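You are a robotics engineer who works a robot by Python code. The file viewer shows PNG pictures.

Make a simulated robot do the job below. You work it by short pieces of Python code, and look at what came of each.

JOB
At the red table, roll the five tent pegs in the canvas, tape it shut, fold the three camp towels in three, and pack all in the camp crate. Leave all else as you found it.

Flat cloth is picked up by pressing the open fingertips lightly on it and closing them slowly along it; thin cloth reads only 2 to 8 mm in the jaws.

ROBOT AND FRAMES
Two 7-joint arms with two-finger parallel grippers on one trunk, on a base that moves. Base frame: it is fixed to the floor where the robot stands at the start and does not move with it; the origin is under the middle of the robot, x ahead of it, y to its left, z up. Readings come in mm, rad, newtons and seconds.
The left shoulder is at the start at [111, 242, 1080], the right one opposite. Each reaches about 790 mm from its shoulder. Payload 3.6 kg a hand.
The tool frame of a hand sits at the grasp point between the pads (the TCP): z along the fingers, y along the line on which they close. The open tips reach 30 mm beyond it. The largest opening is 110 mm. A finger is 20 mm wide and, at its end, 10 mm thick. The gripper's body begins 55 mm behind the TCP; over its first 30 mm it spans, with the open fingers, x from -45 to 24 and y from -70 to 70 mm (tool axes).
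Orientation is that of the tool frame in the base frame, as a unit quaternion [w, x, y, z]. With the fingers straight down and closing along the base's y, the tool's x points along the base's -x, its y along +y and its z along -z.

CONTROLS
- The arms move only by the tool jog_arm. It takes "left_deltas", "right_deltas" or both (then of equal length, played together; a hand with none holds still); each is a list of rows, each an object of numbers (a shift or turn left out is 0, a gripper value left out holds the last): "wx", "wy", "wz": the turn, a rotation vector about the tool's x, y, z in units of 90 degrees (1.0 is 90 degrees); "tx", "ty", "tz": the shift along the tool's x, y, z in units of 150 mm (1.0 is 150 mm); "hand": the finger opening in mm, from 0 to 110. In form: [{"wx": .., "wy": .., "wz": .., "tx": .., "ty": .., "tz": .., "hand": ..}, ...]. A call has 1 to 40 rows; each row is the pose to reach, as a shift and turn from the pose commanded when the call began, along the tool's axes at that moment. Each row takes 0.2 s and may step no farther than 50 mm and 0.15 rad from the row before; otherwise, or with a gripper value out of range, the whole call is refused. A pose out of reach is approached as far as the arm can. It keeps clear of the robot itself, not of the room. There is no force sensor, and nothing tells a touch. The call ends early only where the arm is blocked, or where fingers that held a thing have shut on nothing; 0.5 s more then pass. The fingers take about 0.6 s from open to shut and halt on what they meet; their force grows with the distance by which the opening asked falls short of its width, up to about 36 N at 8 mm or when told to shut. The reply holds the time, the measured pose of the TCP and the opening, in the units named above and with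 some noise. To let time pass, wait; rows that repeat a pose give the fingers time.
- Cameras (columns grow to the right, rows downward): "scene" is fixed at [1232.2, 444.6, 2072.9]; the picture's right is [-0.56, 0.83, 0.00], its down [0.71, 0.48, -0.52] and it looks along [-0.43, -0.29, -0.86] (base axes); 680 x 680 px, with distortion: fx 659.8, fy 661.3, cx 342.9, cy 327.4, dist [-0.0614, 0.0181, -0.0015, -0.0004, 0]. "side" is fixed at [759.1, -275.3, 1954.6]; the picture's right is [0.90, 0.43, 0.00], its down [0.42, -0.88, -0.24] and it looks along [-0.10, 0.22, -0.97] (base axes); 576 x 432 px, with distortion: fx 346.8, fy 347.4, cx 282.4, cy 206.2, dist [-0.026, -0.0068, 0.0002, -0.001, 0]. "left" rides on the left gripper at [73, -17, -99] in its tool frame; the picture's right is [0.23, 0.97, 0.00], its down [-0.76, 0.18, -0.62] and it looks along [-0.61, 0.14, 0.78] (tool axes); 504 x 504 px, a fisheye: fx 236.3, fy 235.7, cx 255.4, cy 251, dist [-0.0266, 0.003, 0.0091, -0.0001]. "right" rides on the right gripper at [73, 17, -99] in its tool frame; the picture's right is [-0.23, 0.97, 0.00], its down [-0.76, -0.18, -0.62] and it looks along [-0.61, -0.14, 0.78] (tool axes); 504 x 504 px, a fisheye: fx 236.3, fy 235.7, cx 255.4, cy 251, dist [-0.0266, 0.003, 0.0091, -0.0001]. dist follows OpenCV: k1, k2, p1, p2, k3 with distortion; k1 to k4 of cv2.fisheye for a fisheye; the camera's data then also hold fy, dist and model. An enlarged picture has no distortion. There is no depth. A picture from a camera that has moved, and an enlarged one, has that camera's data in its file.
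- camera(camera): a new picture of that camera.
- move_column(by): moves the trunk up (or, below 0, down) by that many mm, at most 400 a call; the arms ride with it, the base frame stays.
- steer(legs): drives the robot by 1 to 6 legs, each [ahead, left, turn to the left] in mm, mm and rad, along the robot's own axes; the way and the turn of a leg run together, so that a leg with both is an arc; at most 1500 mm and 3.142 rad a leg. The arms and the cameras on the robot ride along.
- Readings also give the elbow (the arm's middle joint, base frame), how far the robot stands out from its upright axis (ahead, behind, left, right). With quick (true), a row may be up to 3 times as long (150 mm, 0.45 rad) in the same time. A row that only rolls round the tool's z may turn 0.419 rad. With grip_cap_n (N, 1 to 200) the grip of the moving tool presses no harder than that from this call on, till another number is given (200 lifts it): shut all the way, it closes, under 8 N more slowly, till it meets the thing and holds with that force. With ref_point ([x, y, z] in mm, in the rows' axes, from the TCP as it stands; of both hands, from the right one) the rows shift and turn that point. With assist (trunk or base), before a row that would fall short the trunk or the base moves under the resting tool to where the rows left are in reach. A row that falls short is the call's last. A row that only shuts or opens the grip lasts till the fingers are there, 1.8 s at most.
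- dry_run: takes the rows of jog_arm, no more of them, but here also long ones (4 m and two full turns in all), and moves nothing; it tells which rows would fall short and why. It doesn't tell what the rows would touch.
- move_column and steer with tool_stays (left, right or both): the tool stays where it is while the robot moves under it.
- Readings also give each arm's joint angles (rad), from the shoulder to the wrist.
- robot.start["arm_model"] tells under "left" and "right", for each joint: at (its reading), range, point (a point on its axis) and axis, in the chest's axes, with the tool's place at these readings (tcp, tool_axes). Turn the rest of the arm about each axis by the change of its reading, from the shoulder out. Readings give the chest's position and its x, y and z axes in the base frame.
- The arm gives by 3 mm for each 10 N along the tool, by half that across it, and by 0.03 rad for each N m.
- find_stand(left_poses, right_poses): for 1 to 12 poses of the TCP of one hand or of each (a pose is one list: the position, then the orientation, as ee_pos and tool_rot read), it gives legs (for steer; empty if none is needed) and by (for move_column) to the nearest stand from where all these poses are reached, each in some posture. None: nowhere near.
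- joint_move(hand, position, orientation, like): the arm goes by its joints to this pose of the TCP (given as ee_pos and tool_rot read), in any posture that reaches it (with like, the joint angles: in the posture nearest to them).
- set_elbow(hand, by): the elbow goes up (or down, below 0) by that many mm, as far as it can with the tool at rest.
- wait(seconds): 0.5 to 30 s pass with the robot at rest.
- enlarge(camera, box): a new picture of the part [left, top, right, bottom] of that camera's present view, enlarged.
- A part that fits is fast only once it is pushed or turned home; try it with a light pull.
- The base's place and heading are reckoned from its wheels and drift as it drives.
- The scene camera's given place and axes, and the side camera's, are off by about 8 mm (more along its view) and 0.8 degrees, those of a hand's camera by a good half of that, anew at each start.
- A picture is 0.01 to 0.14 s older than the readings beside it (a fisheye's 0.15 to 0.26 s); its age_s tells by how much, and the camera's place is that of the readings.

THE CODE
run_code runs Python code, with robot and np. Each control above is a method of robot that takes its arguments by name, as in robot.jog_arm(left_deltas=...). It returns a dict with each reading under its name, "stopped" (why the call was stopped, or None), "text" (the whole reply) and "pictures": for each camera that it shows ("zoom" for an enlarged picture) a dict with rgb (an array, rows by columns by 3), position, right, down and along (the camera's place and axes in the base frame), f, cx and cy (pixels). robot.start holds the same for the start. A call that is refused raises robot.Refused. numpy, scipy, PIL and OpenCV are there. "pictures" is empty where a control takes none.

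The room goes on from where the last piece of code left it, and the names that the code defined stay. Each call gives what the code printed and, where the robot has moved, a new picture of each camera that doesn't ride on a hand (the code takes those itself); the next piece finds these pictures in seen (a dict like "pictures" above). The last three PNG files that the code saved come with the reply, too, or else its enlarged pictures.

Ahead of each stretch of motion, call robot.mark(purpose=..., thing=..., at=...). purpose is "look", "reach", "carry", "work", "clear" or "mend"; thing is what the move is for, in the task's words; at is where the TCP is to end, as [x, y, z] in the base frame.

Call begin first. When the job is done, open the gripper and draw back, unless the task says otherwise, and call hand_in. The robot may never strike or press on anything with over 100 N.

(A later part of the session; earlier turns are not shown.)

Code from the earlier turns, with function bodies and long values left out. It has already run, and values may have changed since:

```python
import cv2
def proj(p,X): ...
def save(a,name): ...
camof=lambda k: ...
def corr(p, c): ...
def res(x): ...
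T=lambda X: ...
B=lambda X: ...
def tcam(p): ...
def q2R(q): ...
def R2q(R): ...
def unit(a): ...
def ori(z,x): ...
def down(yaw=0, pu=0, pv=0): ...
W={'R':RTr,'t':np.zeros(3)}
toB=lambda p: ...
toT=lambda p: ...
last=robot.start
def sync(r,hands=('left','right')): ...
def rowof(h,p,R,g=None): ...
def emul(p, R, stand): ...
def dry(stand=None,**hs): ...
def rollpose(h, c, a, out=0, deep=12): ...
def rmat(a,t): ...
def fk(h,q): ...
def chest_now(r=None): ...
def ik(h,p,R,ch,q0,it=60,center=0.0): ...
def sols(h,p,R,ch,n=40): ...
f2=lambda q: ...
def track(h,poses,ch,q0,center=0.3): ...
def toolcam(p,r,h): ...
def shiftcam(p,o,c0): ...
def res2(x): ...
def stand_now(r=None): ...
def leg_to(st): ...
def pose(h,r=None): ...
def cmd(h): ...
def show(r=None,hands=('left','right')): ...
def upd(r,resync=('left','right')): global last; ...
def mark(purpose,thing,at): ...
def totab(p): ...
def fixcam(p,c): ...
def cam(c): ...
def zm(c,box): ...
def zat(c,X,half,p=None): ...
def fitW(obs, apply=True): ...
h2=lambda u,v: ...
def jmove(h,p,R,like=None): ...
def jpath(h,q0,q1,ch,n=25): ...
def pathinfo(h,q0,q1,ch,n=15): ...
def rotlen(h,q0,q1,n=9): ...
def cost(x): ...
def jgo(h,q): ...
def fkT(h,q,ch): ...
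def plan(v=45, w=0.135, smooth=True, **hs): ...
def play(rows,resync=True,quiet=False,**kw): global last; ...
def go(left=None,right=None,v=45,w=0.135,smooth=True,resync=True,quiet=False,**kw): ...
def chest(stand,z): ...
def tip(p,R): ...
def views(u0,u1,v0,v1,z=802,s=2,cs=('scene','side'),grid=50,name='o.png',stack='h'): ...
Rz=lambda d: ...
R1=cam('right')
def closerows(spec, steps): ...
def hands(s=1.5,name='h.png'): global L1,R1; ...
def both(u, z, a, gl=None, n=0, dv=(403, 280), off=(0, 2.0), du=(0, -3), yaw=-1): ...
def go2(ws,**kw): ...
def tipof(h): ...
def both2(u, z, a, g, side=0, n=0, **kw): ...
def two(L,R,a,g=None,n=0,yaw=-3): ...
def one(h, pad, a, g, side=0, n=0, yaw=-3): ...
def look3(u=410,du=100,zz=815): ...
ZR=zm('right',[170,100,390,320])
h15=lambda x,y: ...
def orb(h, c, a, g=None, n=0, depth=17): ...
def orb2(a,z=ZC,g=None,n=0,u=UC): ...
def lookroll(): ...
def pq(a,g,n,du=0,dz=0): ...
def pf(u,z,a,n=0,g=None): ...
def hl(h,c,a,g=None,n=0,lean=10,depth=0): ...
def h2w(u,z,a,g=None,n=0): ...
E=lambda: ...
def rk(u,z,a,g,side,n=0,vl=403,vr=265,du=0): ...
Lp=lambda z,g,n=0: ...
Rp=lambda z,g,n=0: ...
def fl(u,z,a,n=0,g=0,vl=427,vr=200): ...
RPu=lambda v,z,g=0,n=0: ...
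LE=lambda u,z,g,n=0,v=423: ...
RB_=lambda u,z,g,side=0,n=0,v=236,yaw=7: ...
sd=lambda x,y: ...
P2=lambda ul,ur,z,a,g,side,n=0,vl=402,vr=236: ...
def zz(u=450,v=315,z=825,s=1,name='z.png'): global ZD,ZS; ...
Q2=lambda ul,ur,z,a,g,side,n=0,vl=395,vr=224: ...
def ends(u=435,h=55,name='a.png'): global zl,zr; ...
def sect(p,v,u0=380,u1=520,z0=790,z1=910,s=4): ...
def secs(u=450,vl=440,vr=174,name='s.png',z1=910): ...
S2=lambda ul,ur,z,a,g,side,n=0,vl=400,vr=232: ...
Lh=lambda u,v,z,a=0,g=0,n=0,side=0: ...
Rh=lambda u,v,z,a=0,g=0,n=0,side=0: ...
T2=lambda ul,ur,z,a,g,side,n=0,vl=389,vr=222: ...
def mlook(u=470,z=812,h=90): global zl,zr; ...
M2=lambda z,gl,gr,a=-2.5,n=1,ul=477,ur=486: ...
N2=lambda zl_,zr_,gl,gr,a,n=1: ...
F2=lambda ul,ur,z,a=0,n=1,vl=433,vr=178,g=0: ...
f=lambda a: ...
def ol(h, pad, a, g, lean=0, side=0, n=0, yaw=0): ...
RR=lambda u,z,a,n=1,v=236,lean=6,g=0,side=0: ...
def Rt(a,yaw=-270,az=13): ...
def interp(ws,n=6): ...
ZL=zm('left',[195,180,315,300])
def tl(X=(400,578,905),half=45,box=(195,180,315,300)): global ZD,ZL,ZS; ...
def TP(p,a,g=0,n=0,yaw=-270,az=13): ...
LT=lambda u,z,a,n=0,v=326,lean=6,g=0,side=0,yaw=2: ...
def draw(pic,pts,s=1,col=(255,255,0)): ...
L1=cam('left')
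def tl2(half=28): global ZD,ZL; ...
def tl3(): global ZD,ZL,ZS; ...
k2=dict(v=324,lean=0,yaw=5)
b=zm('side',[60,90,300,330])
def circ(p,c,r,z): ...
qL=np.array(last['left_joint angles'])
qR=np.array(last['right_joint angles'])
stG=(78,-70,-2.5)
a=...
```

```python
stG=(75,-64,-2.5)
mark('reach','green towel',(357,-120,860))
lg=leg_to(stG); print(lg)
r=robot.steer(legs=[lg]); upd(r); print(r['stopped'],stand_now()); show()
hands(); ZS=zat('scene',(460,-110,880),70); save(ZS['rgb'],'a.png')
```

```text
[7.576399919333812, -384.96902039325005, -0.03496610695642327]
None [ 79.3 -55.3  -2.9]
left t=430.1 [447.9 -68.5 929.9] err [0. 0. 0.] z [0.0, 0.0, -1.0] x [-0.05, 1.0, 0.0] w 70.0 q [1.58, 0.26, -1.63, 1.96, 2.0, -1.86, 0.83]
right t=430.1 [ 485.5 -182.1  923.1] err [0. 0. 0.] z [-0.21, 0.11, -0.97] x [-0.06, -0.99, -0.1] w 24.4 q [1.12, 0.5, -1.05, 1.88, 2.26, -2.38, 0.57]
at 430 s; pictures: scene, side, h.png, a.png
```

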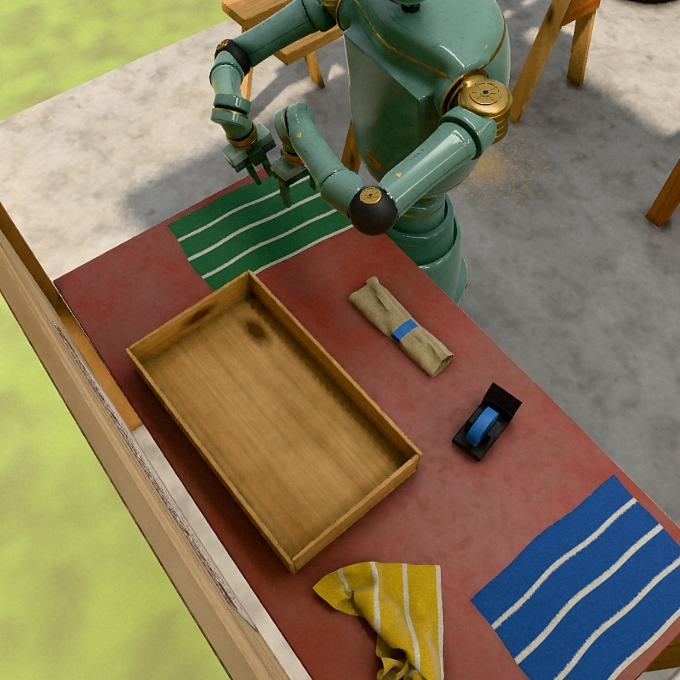

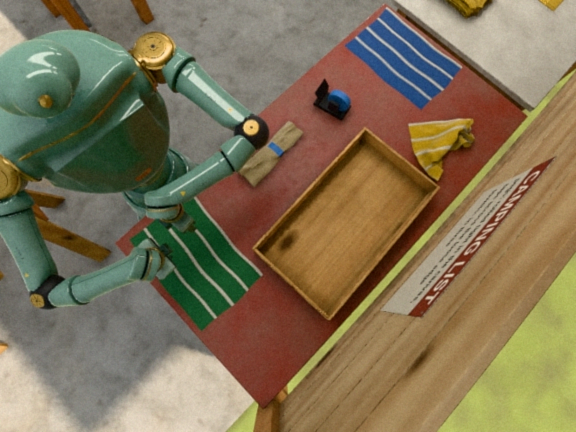

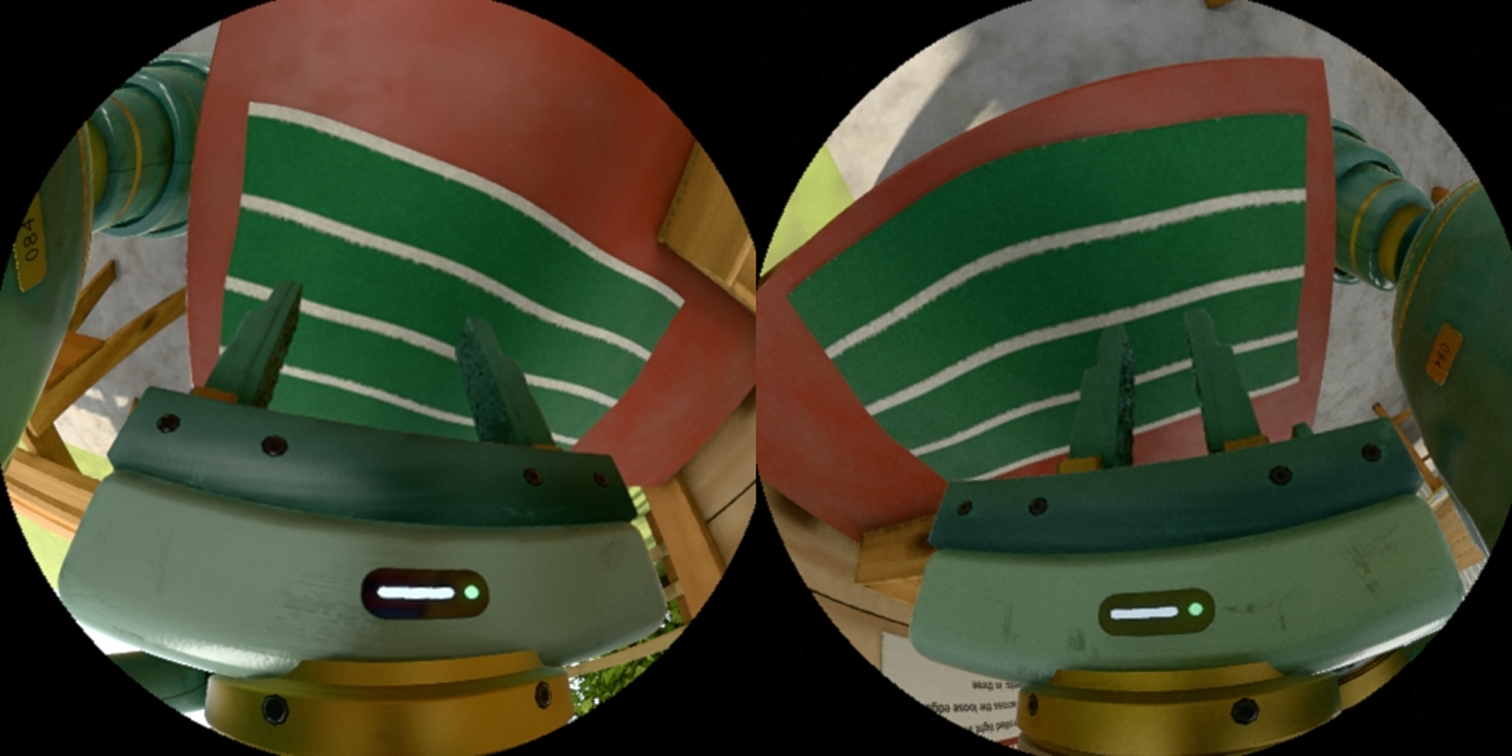

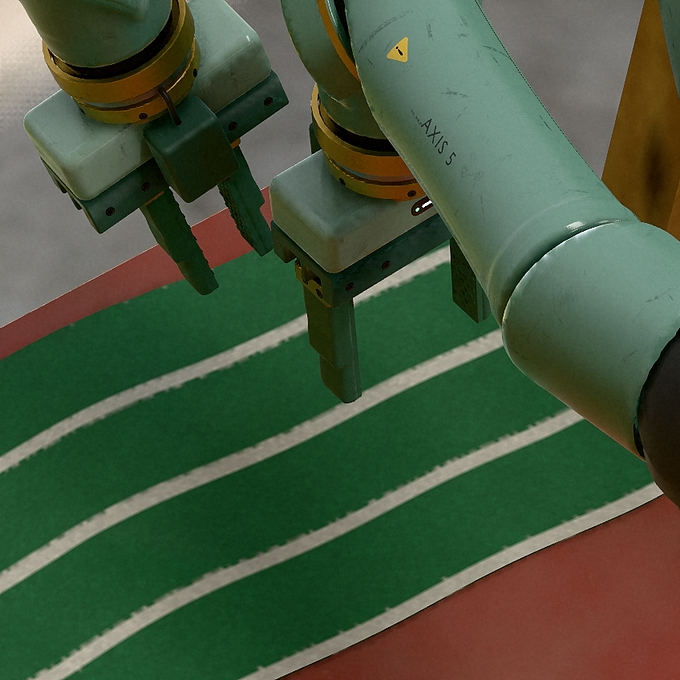

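```python
GC=dict(NL=(339.5,10,802),FL=(729,-12,802),NR=(328,-251,802),FR=(717,-274,802))
px=lambda x,y:(np.array([x,y])+0.5)/1.5-0.5
fitW([(L1,GC['NL'],px(250,101)),(L1,GC['FL'],px(684,302)),(R1,GC['NR'],px(551,114)),(R1,GC['FR'],px(32,296)),(R1,GC['NL'],px(543,381))])
print(stand_now())
views(290,760,-310,60,z=802,s=2,cs=('left','right'),grid=50,name='o.png')
views(380,520,150,470,z=818,s=3,cs=('scene','side'),grid=20,name='o2.png',stack='v')
```

```text
drift [-0.9  4.7] deg -0.43 res [-1.1  0.2  0.9  1.  -0.   0.4 -0.5  0.2  0.3  1. ]
[ 80.3 -60.   -2.5]
at 430 s; pictures: o.png, o2.png
```

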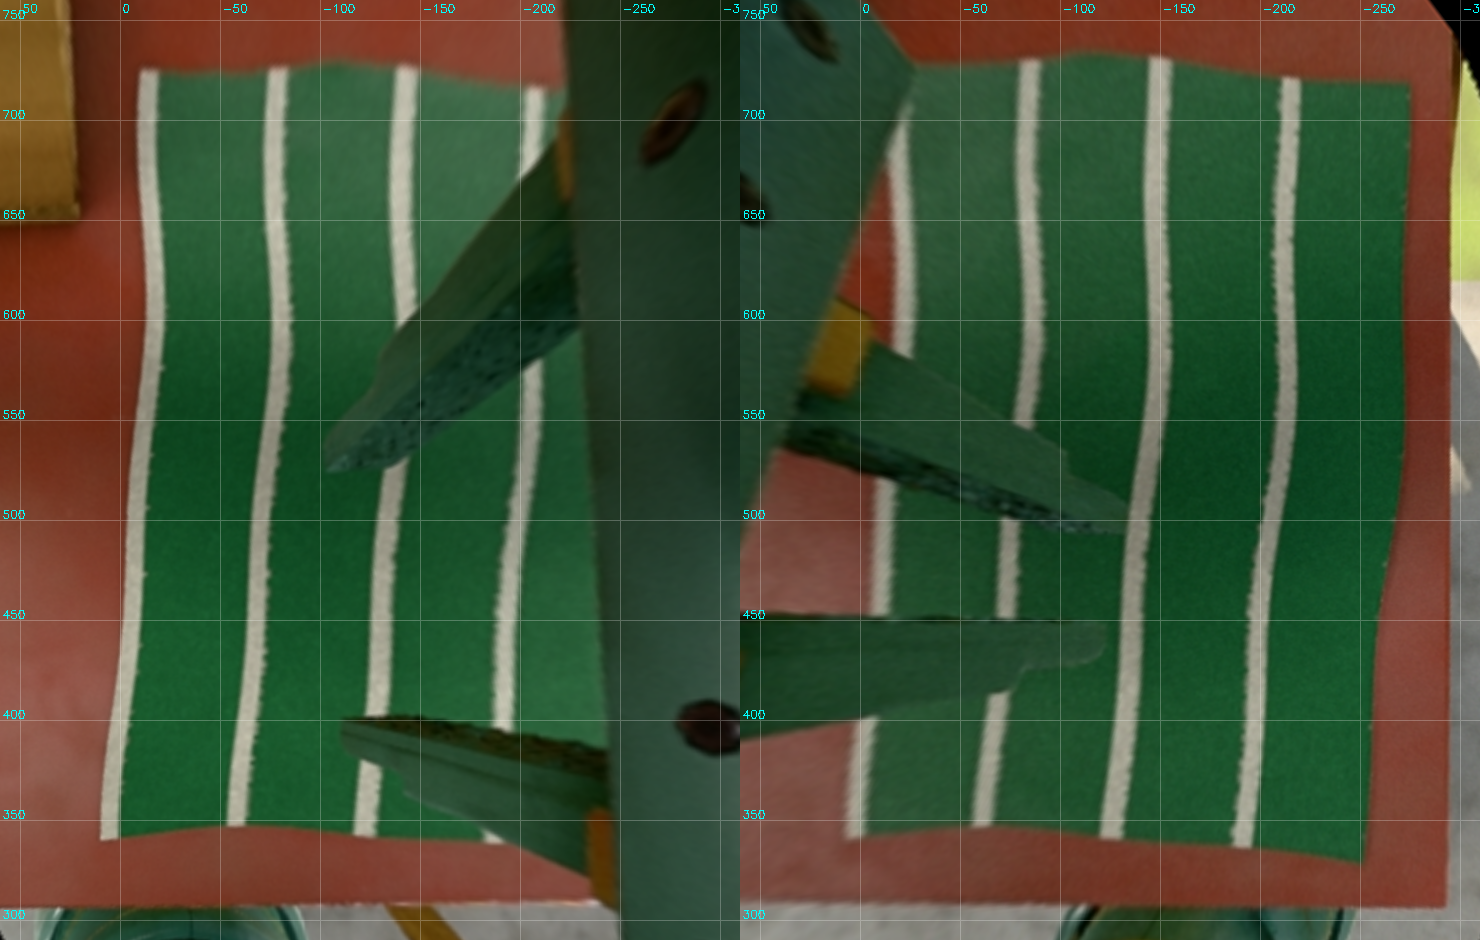

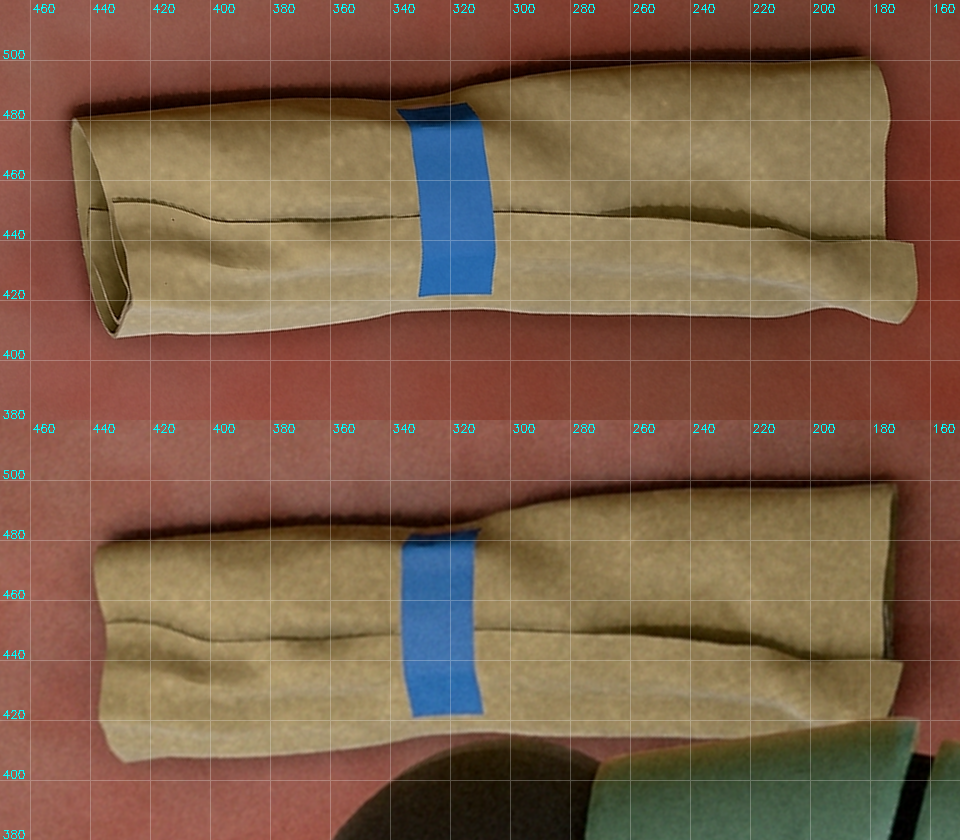

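```python
DZ={'left':0.,'right':3.5}
def P2(pl,pr,z,a=0,g=0,side=0,n=0,yaw=-2.6):
    zl,zr=(z,z) if np.isscalar(z) else z
    return (one('left',(pl[0],pl[1],zl+DZ['left']),a,g,side,n,yaw),one('right',(pr[0],pr[1],zr+DZ['right']),a,g,side,n,yaw))
nl,nr=np.array([345.,-8]),np.array([334.,-233])
mark('reach','green towel',P2(nl,nr,800,0,28,-1)[0][0])
go2([P2(nl+[12,-4],nr+[14,4],835,0,28,-1),P2(nl,nr,808,0,28,-1,2),P2(nl,nr,799.5,0,28,-1,2)],resync=False)
print(E())
def hz(box=(165,130,345,310),s=700,name='h.png'):
    global ZL,ZR
    ZL=zm('left',list(box)); ZR=zm('right',list(box))
    rs=lambda a:cv2.resize(a,(s,s),interpolation=cv2.INTER_CUBIC)
    save(np.hstack([rs(f(ZL['rgb'])),rs(f(ZR['rgb']))]),name)
hz()
```

```text
left t=432.3 [359.3  -7.9 830.1] err [0.3 0.8 0.6] z [0.0, -0.01, -1.0] x [0.04, 1.0, -0.01] w 28.1 q [1.32, 0.42, -1.83, 2.25, 1.58, -1.8, 0.89]
right t=432.3 [ 348.2 -232.8  832.9] err [ 0.3  0.8 -0.1] z [0.0, -0.0, -1.0] x [-0.05, -1.0, 0.0] w 28.4 q [0.65, 0.76, -1.14, 2.42, 1.63, -2.31, 0.67]
[0.6, -0.1]
at 432 s; pictures: scene, side, h.png
```

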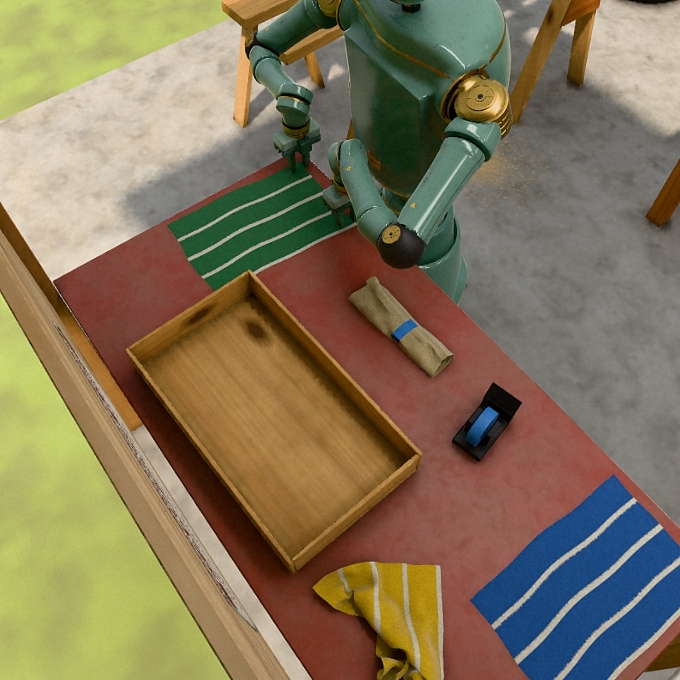

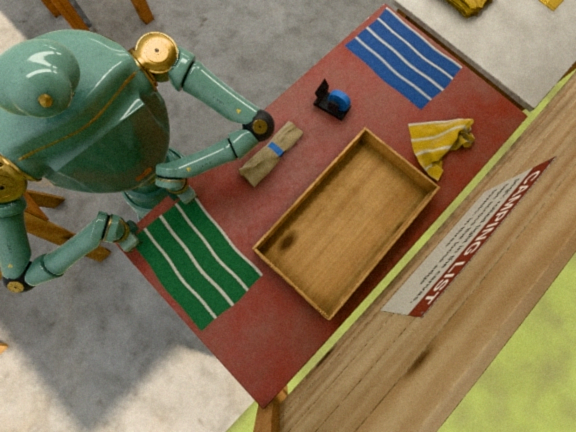

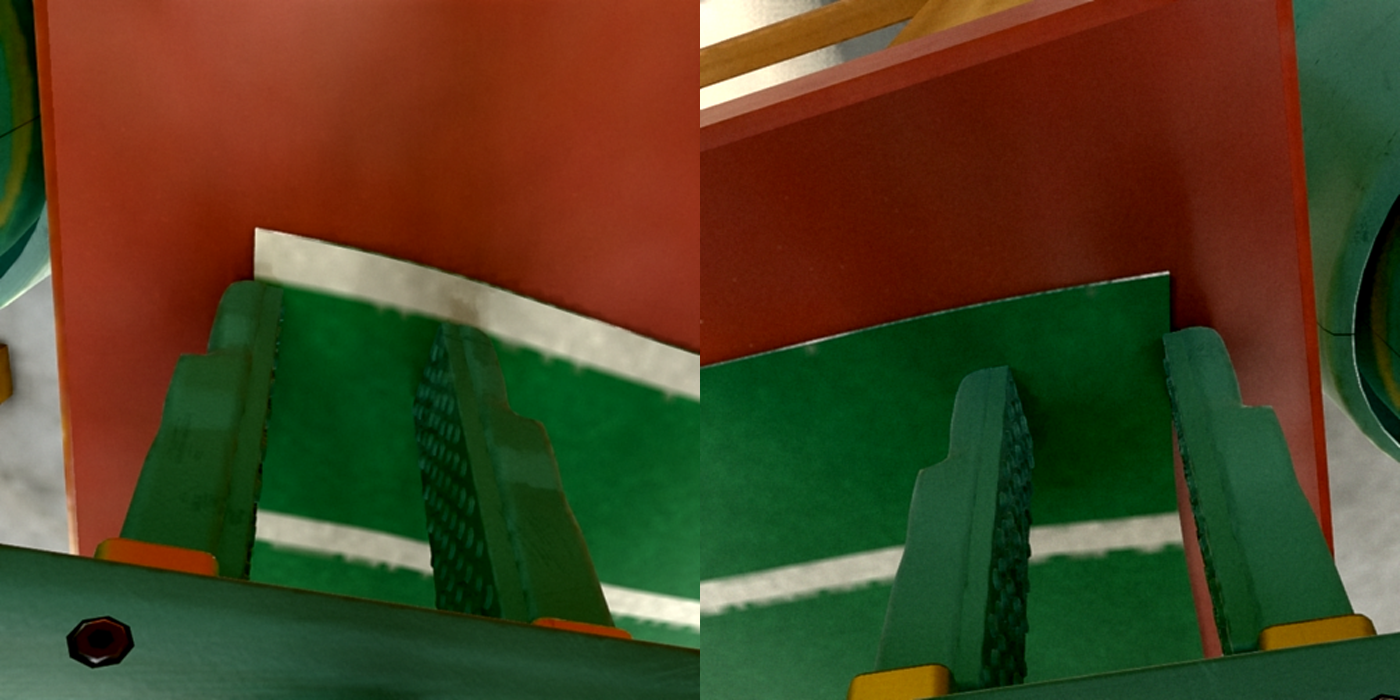

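```python
eu=Rz(-2.6).apply([1,0,0])[:2]
fl,fr=nl+28*eu,nr+28*eu
mark('work','green towel',P2(fl,fr,799,0,0,1)[0][0])
zc=(798.8,798.0)
go2([P2(fl,fr,zc,0,28,1,1),P2(fl,fr,zc,0,21,1,1),P2(fl,fr,zc,0,14,1,1),P2(fl,fr,zc,0,7,1,1),P2(fl,fr,zc,0,0,1,2)],resync=False,smooth=False)
print(E()); hz()
```

```text
left t=433.8 [372.4  -9.2 829.7] err [-0.6  0.1  0.9] z [-0.0, -0.01, -1.0] x [0.04, 1.0, -0.01] w 7.3 q [1.33, 0.43, -1.81, 2.21, 1.6, -1.78, 0.83]
right t=433.8 [ 361.3 -233.1  832.7] err [-0.7  1.2  1.2] z [0.0, 0.0, -1.0] x [-0.05, -1.0, -0.0] w 2.3 q [0.66, 0.75, -1.12, 2.38, 1.64, -2.29, 0.62]
[0.9, 1.2]
at 434 s; pictures: scene, side, h.png
```

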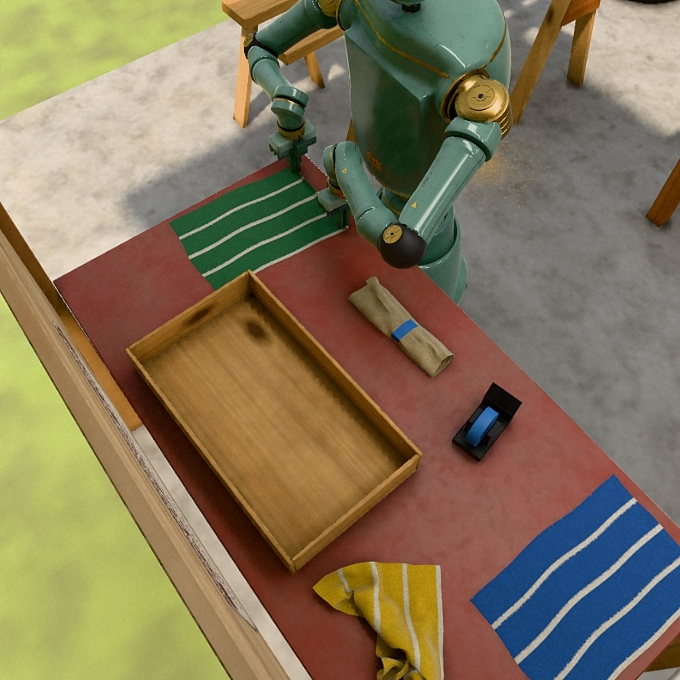

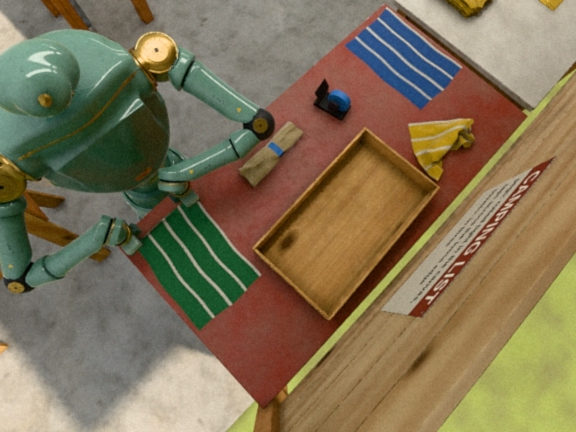

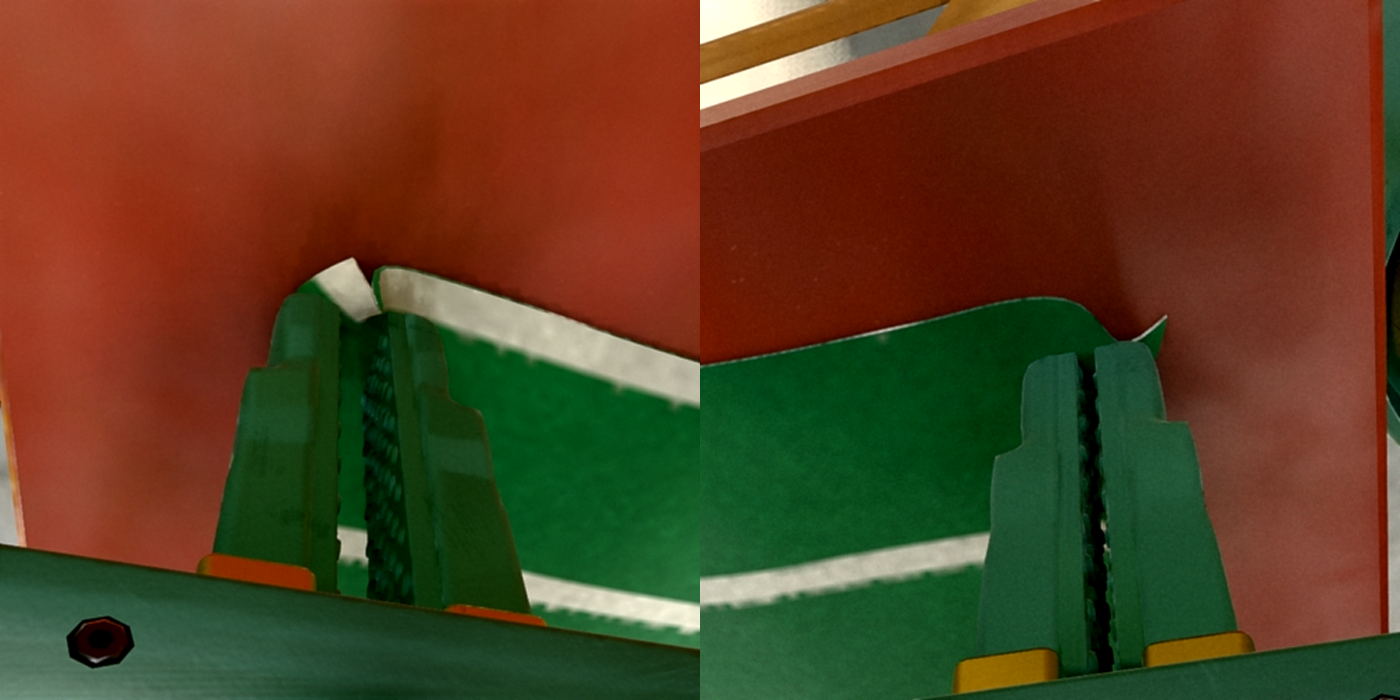

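```python
mark('work','green towel',P2(fl+30*eu,fr+30*eu,860)[0][0])
go2([P2(fl+4*eu,fr+4*eu,822,0,0,0,2),P2(fl+28*eu,fr+28*eu,858,-8,0,0,2)],resync=False)
hz((120,60,390,330)); views(290,760,-310,60,z=802,s=1.6,cs=('scene','side'),grid=50,name='o.png')
```

```text
left t=435.4 [405.  -10.4 888.2] err [-0.1  0.3  0.5] z [-0.14, -0.0, -0.99] x [0.04, 1.0, -0.01] w 2.3 q [1.47, 0.46, -1.68, 2.13, 1.95, -1.79, 0.68]
right t=435.4 [ 394.  -234.2  892. ] err [-0.1  1.5  0.8] z [-0.14, 0.01, -0.99] x [-0.04, -1.0, -0.01] w 2.3 q [0.96, 0.74, -1.12, 2.29, 2.11, -2.35, 0.71]
at 435 s; pictures: scene, side, h.png, o.png
```

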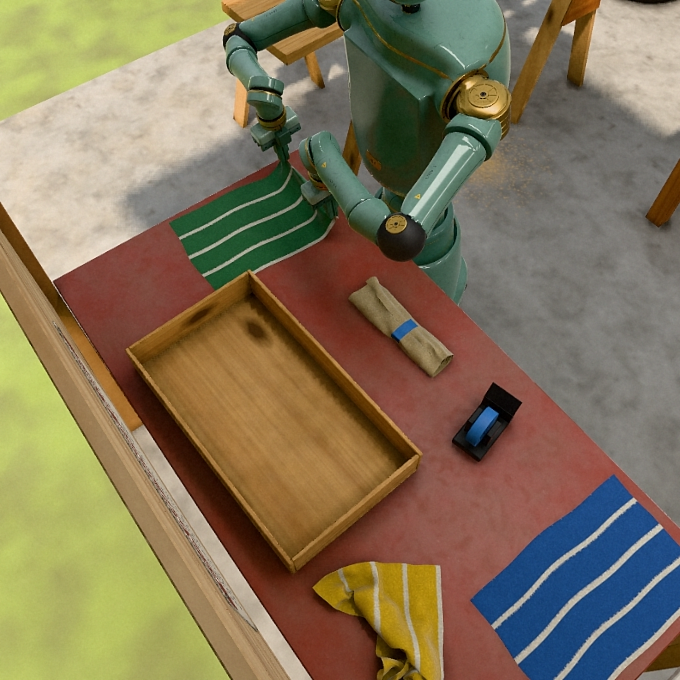

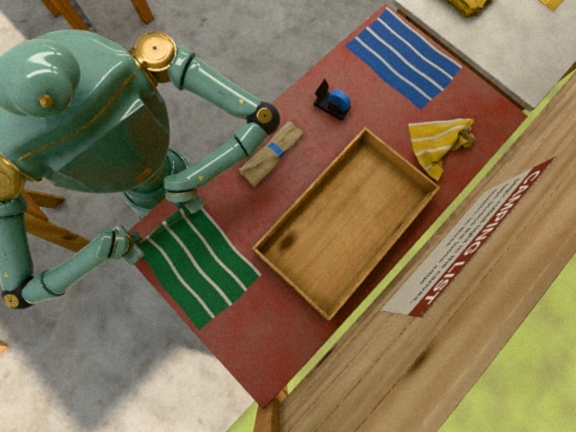

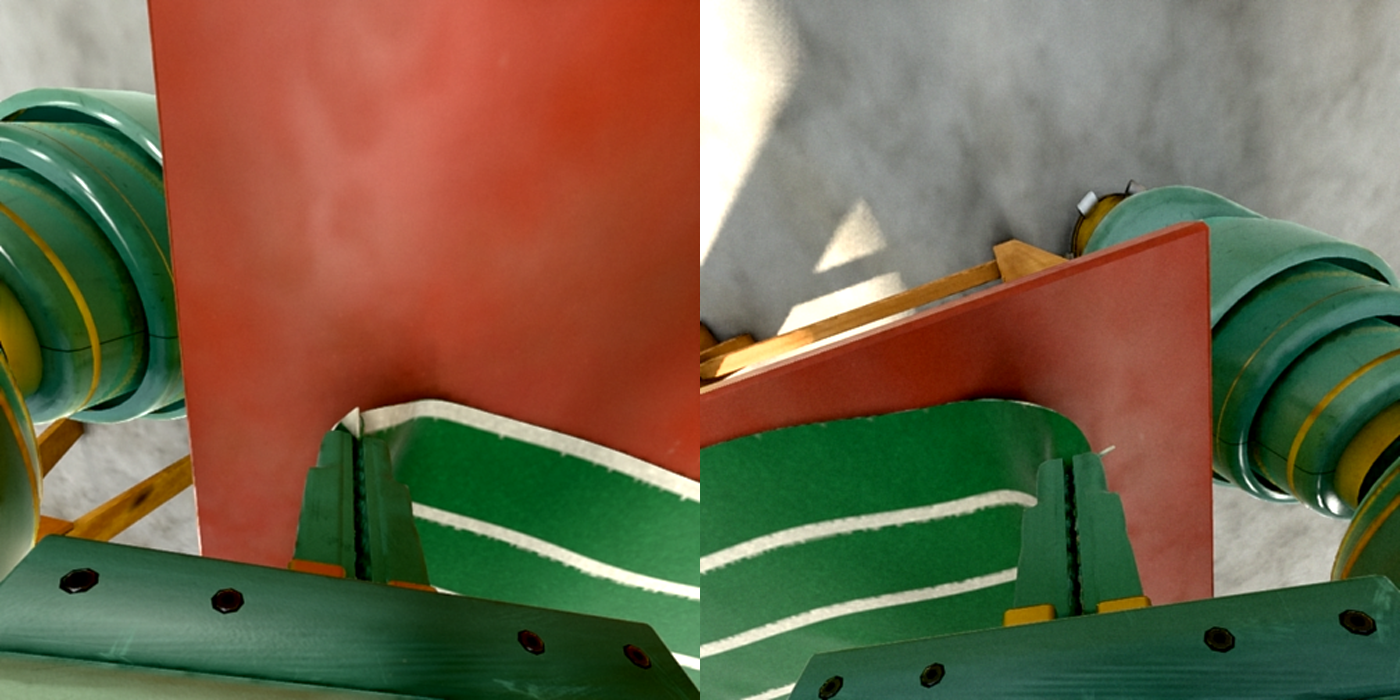

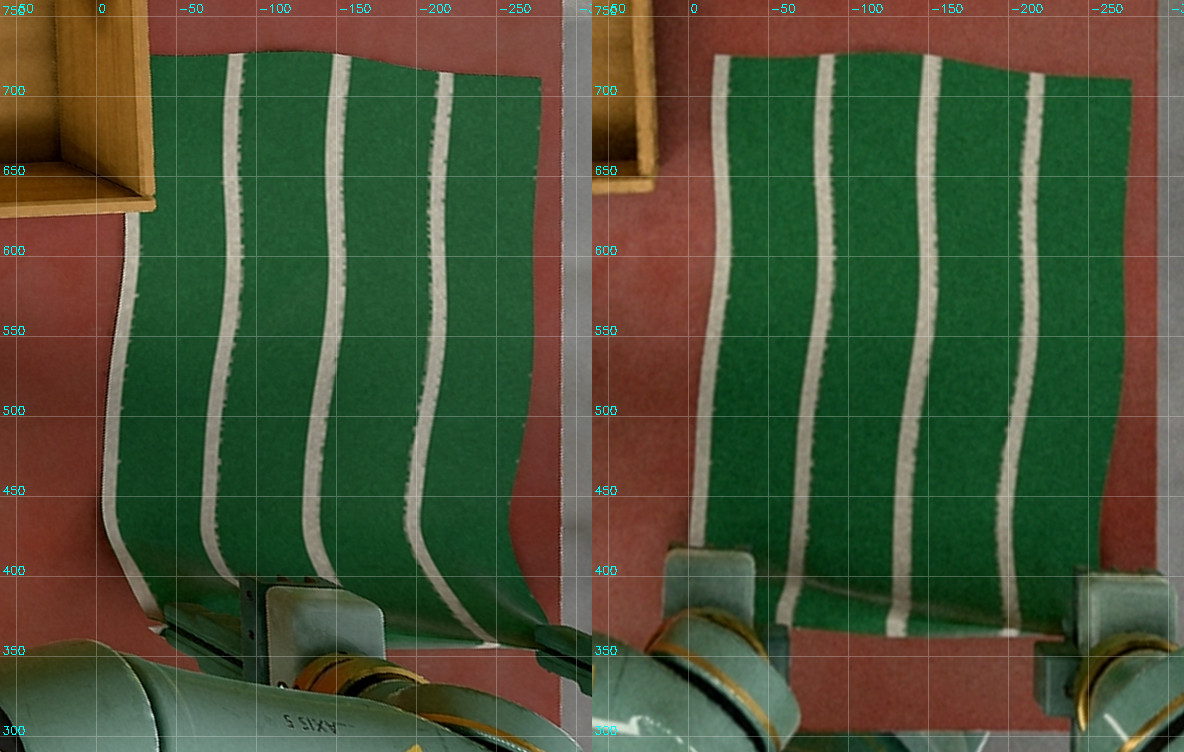

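```python
def AB(ul,v=-31,dv=225,du=-12): return np.array([ul,v]),np.array([ul+du,v-dv])
ws=[P2(*AB(440,-15),886,-14),P2(*AB(490,-22),886,-20),P2(*AB(540,-28),850,-26),P2(*AB(566,-31),816,-28,n=2)]
print(dry(left=[w[0] for w in ws],right=[w[1] for w in ws])['text'])
mark('work','green towel',ws[-1][0][0])
go2(ws,resync=False,v=32)
hz((120,60,390,330)); views(400,760,-310,60,z=804,s=2,cs=('scene','side'),grid=50,name='o.png')
```

```text
every row is in reach
left t=437.6 [581.  -30.9 842.6] err [0.9 0.7 0.1] z [-0.47, 0.02, -0.88] x [0.04, 1.0, -0.0] w 2.3 q [1.4, 0.05, -1.57, 0.81, 2.4, -2.09, -0.09]
right t=437.6 [ 568.4 -255.3  846.1] err [0.4 1.3 0.1] z [-0.47, 0.03, -0.88] x [-0.05, -1.0, -0.01] w 2.3 q [1.2, 0.38, -1.16, 1.12, 2.32, -2.45, 0.08]
at 438 s; pictures: scene, side, h.png, o.png
```

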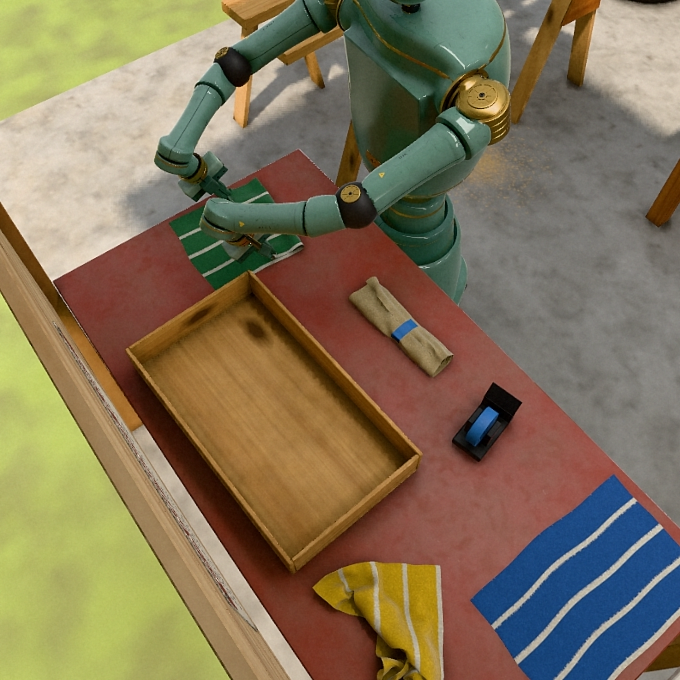

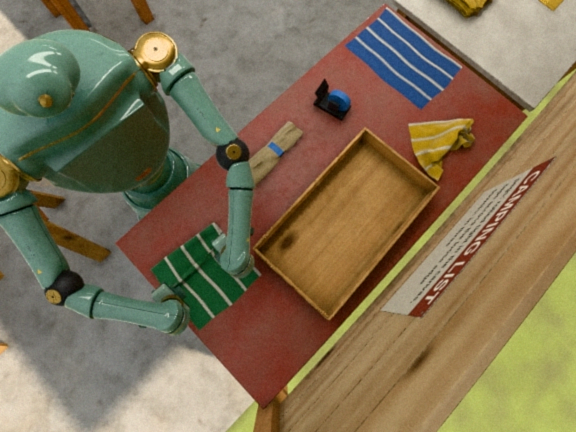

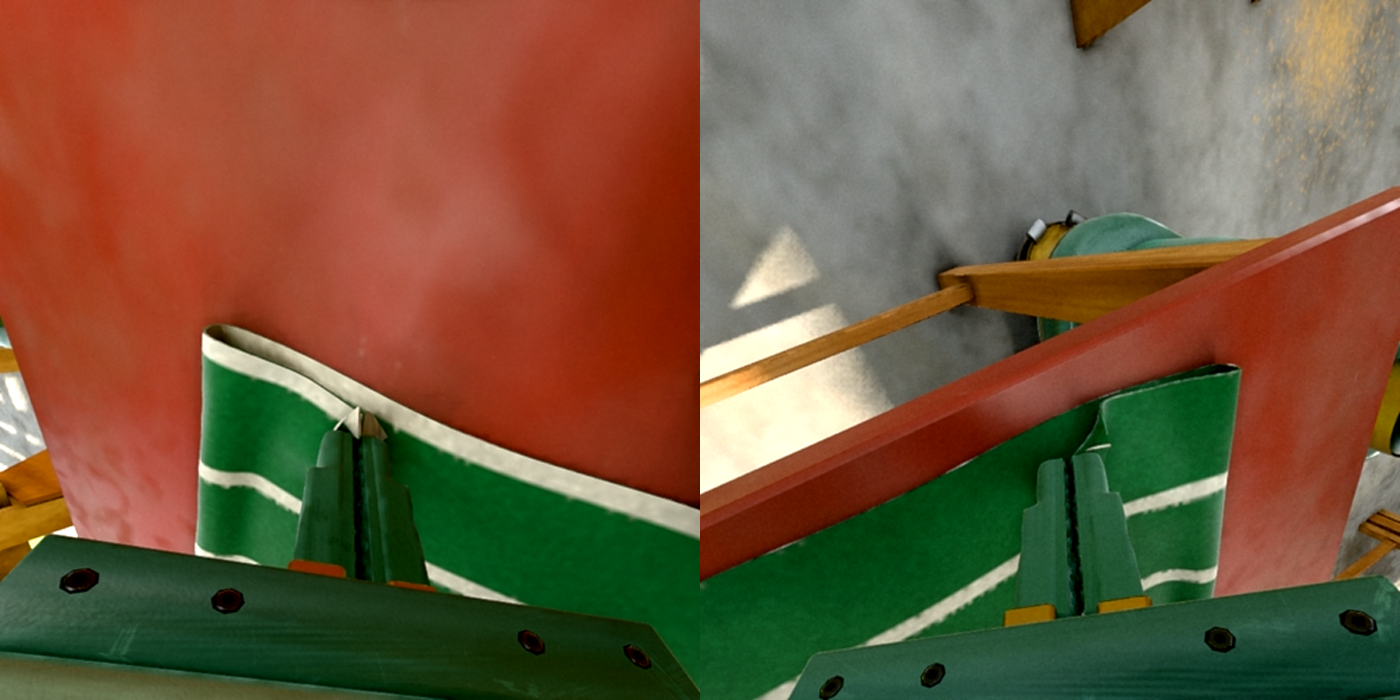

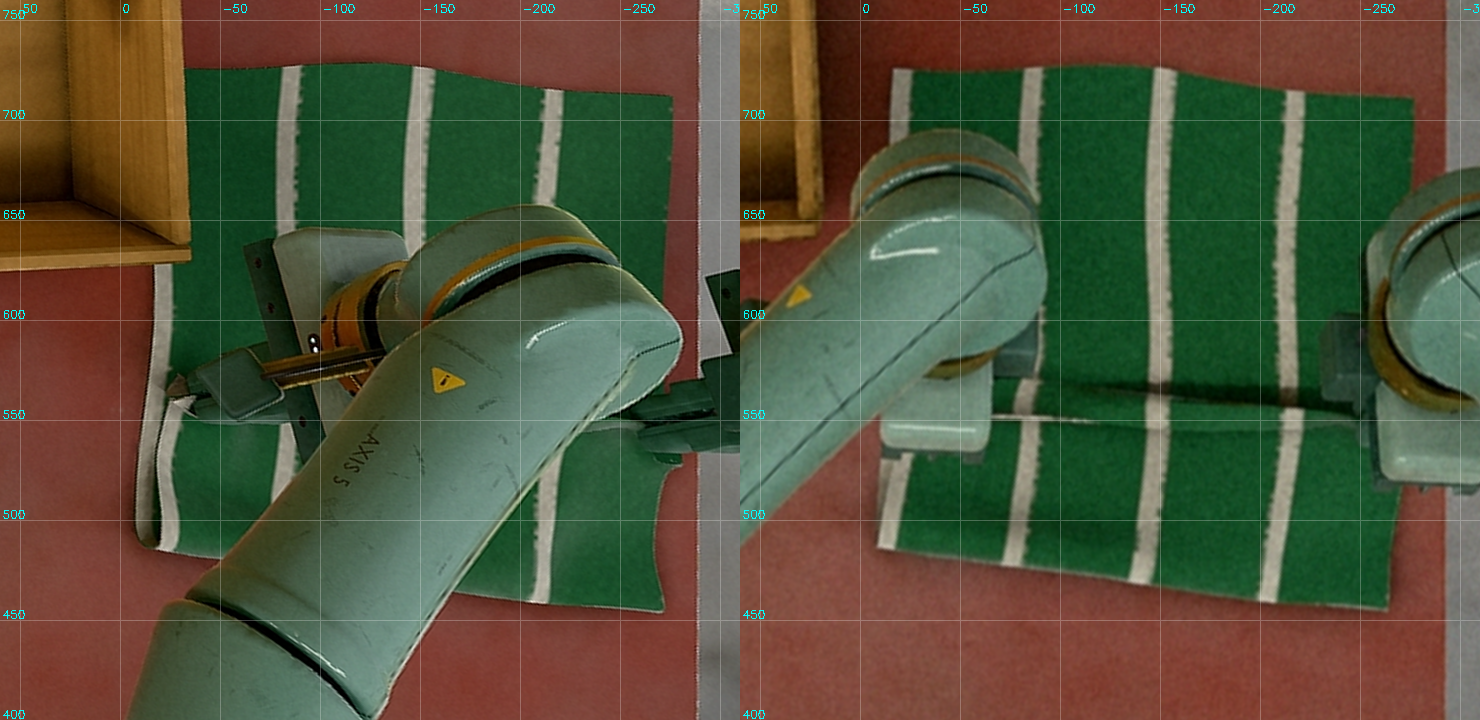

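```python
ws=[P2((525,-27),(535,-252),(848,838),-24,n=2),P2((500,-25),(520,-250),(858,848),-20,n=2),P2((528,-27),(540,-252),(836,834),-26,n=2),P2((546,-29),(553,-254),813,-30,n=2)]
mark('work','green towel',ws[-1][0][0])
go2(ws,resync=False,v=32)
hz((150,130,350,330)); views(400,760,-310,60,z=804,s=2,cs=('scene','side'),grid=50,name='o.png')
```

```text
left t=440.1 [561.8 -28.8 841.2] err [0.8 0.8 2.2] z [-0.49, 0.02, -0.87] x [0.04, 1.0, -0.0] w 2.3 q [1.4, 0.1, -1.59, 0.93, 2.43, -2.08, -0.03]
right t=440.1 [ 567.9 -252.9  842. ] err [-0.1  1.7 -0.5] z [-0.5, 0.02, -0.87] x [-0.04, -1.0, -0.0] w 2.3 q [1.22, 0.35, -1.2, 1.06, 2.34, -2.45, 0.06]
at 440 s; pictures: scene, side, h.png, o.png
```

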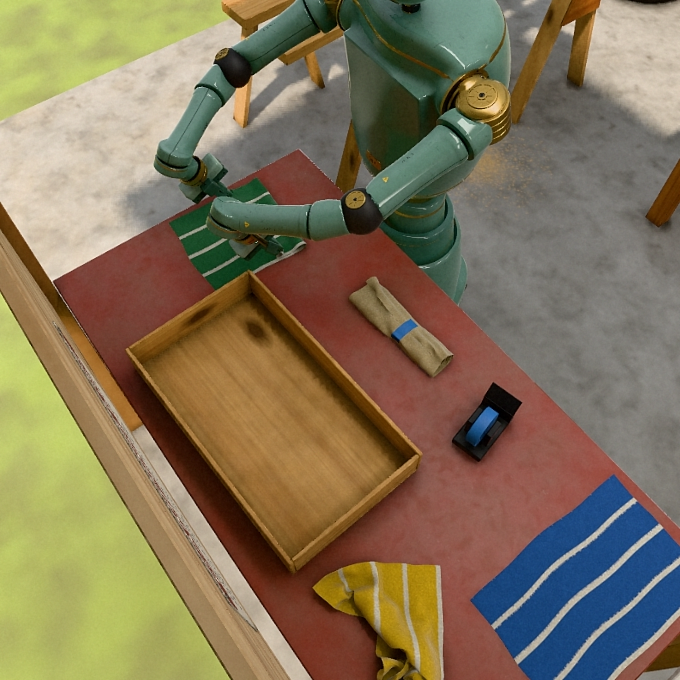

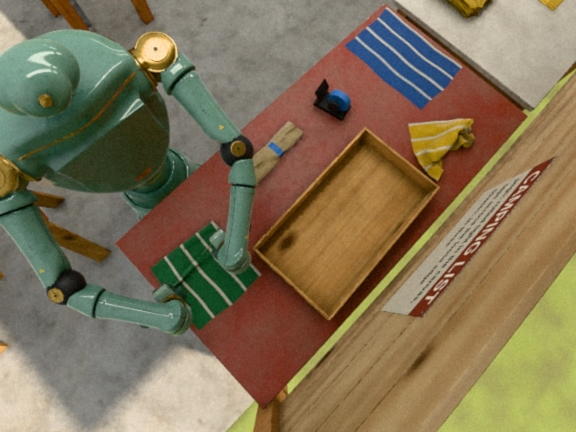

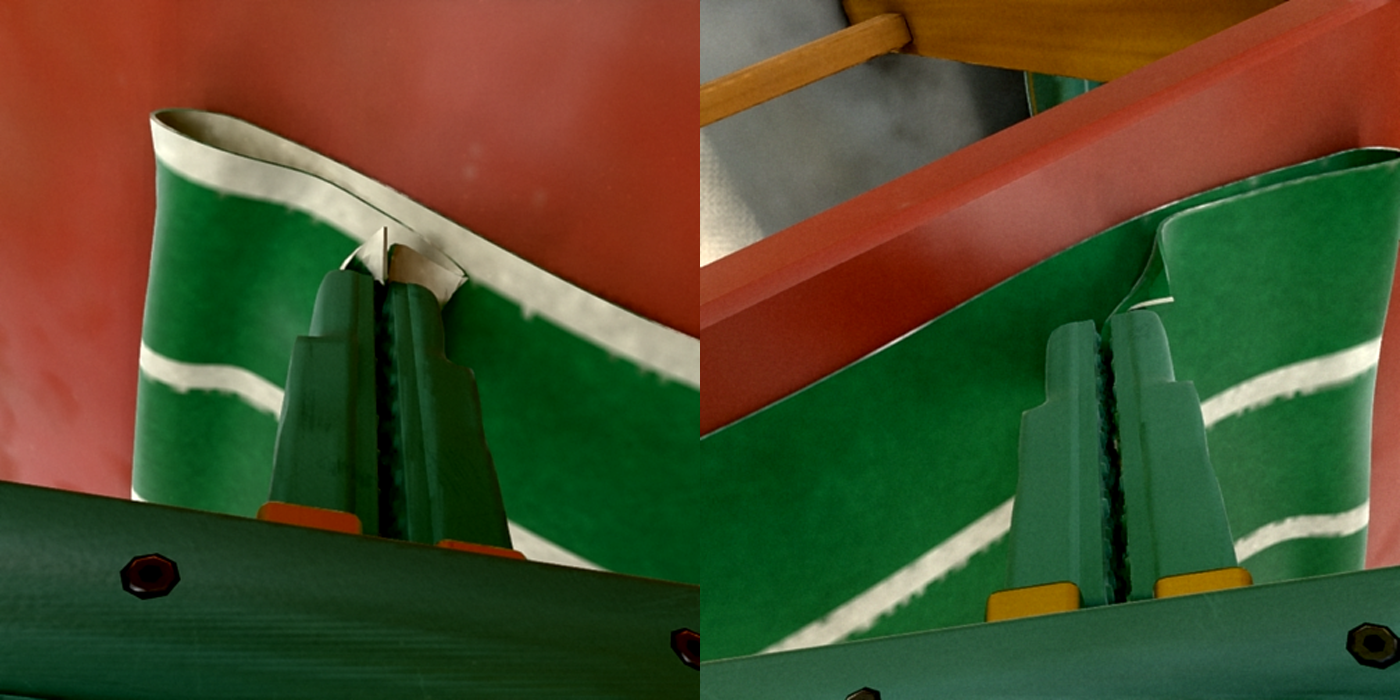

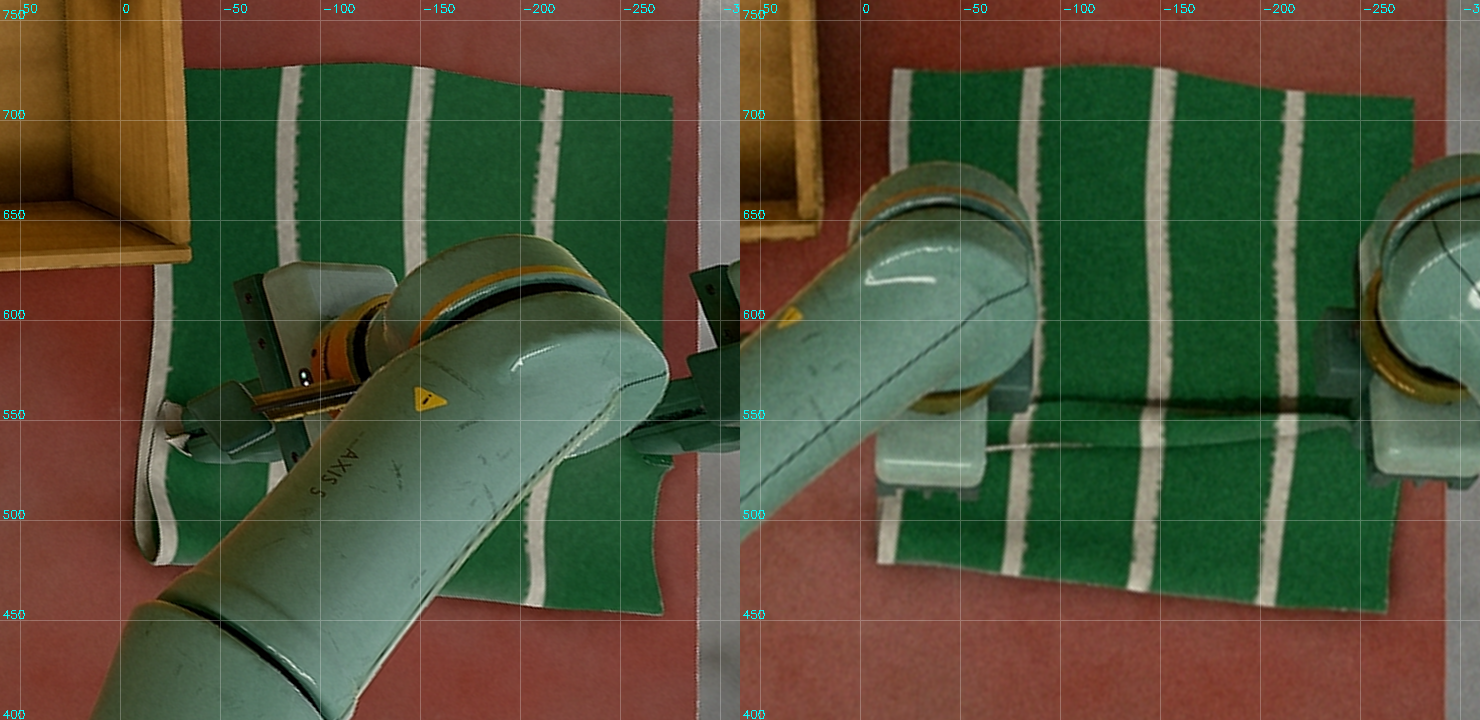

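```python
ws=[P2((560,-30),(555,-254),816,-27,0,n=2),P2((563,-30),(556,-254),817,-20,20,n=2),P2((600,-32),(585,-255),820,-10,24,n=2),P2((632,-34),(620,-256),850,0,24,n=2)]
print(dry(left=[w[0] for w in ws],right=[w[1] for w in ws])['text'])
mark('clear','green towel',ws[-1][0][0])
go2(ws,resync=False,v=32,smooth=False)
hands(); views(400,760,-310,60,z=804,s=2,cs=('left','right'),grid=50,name='o2.png'); views(400,760,-310,60,z=804,s=2,cs=('scene','side'),grid=50,name='o.png')
```

```text
every row is in reach
left t=442.1 [632.2 -33.2 880.4] err [0.2 0.8 0.4] z [0.0, 0.0, -1.0] x [0.05, 1.0, 0.0] w 24.4 q [1.48, 0.21, -1.55, 1.22, 1.9, -1.77, -0.01]
right t=442.1 [ 620.6 -255.6  883.7] err [0.6 0.4 0.2] z [0.0, 0.0, -1.0] x [-0.05, -1.0, 0.0] w 24.1 q [1.14, 0.45, -0.99, 1.44, 1.78, -2.2, -0.01]
at 442 s; pictures: scene, side, h.png, o2.png, o.png
```

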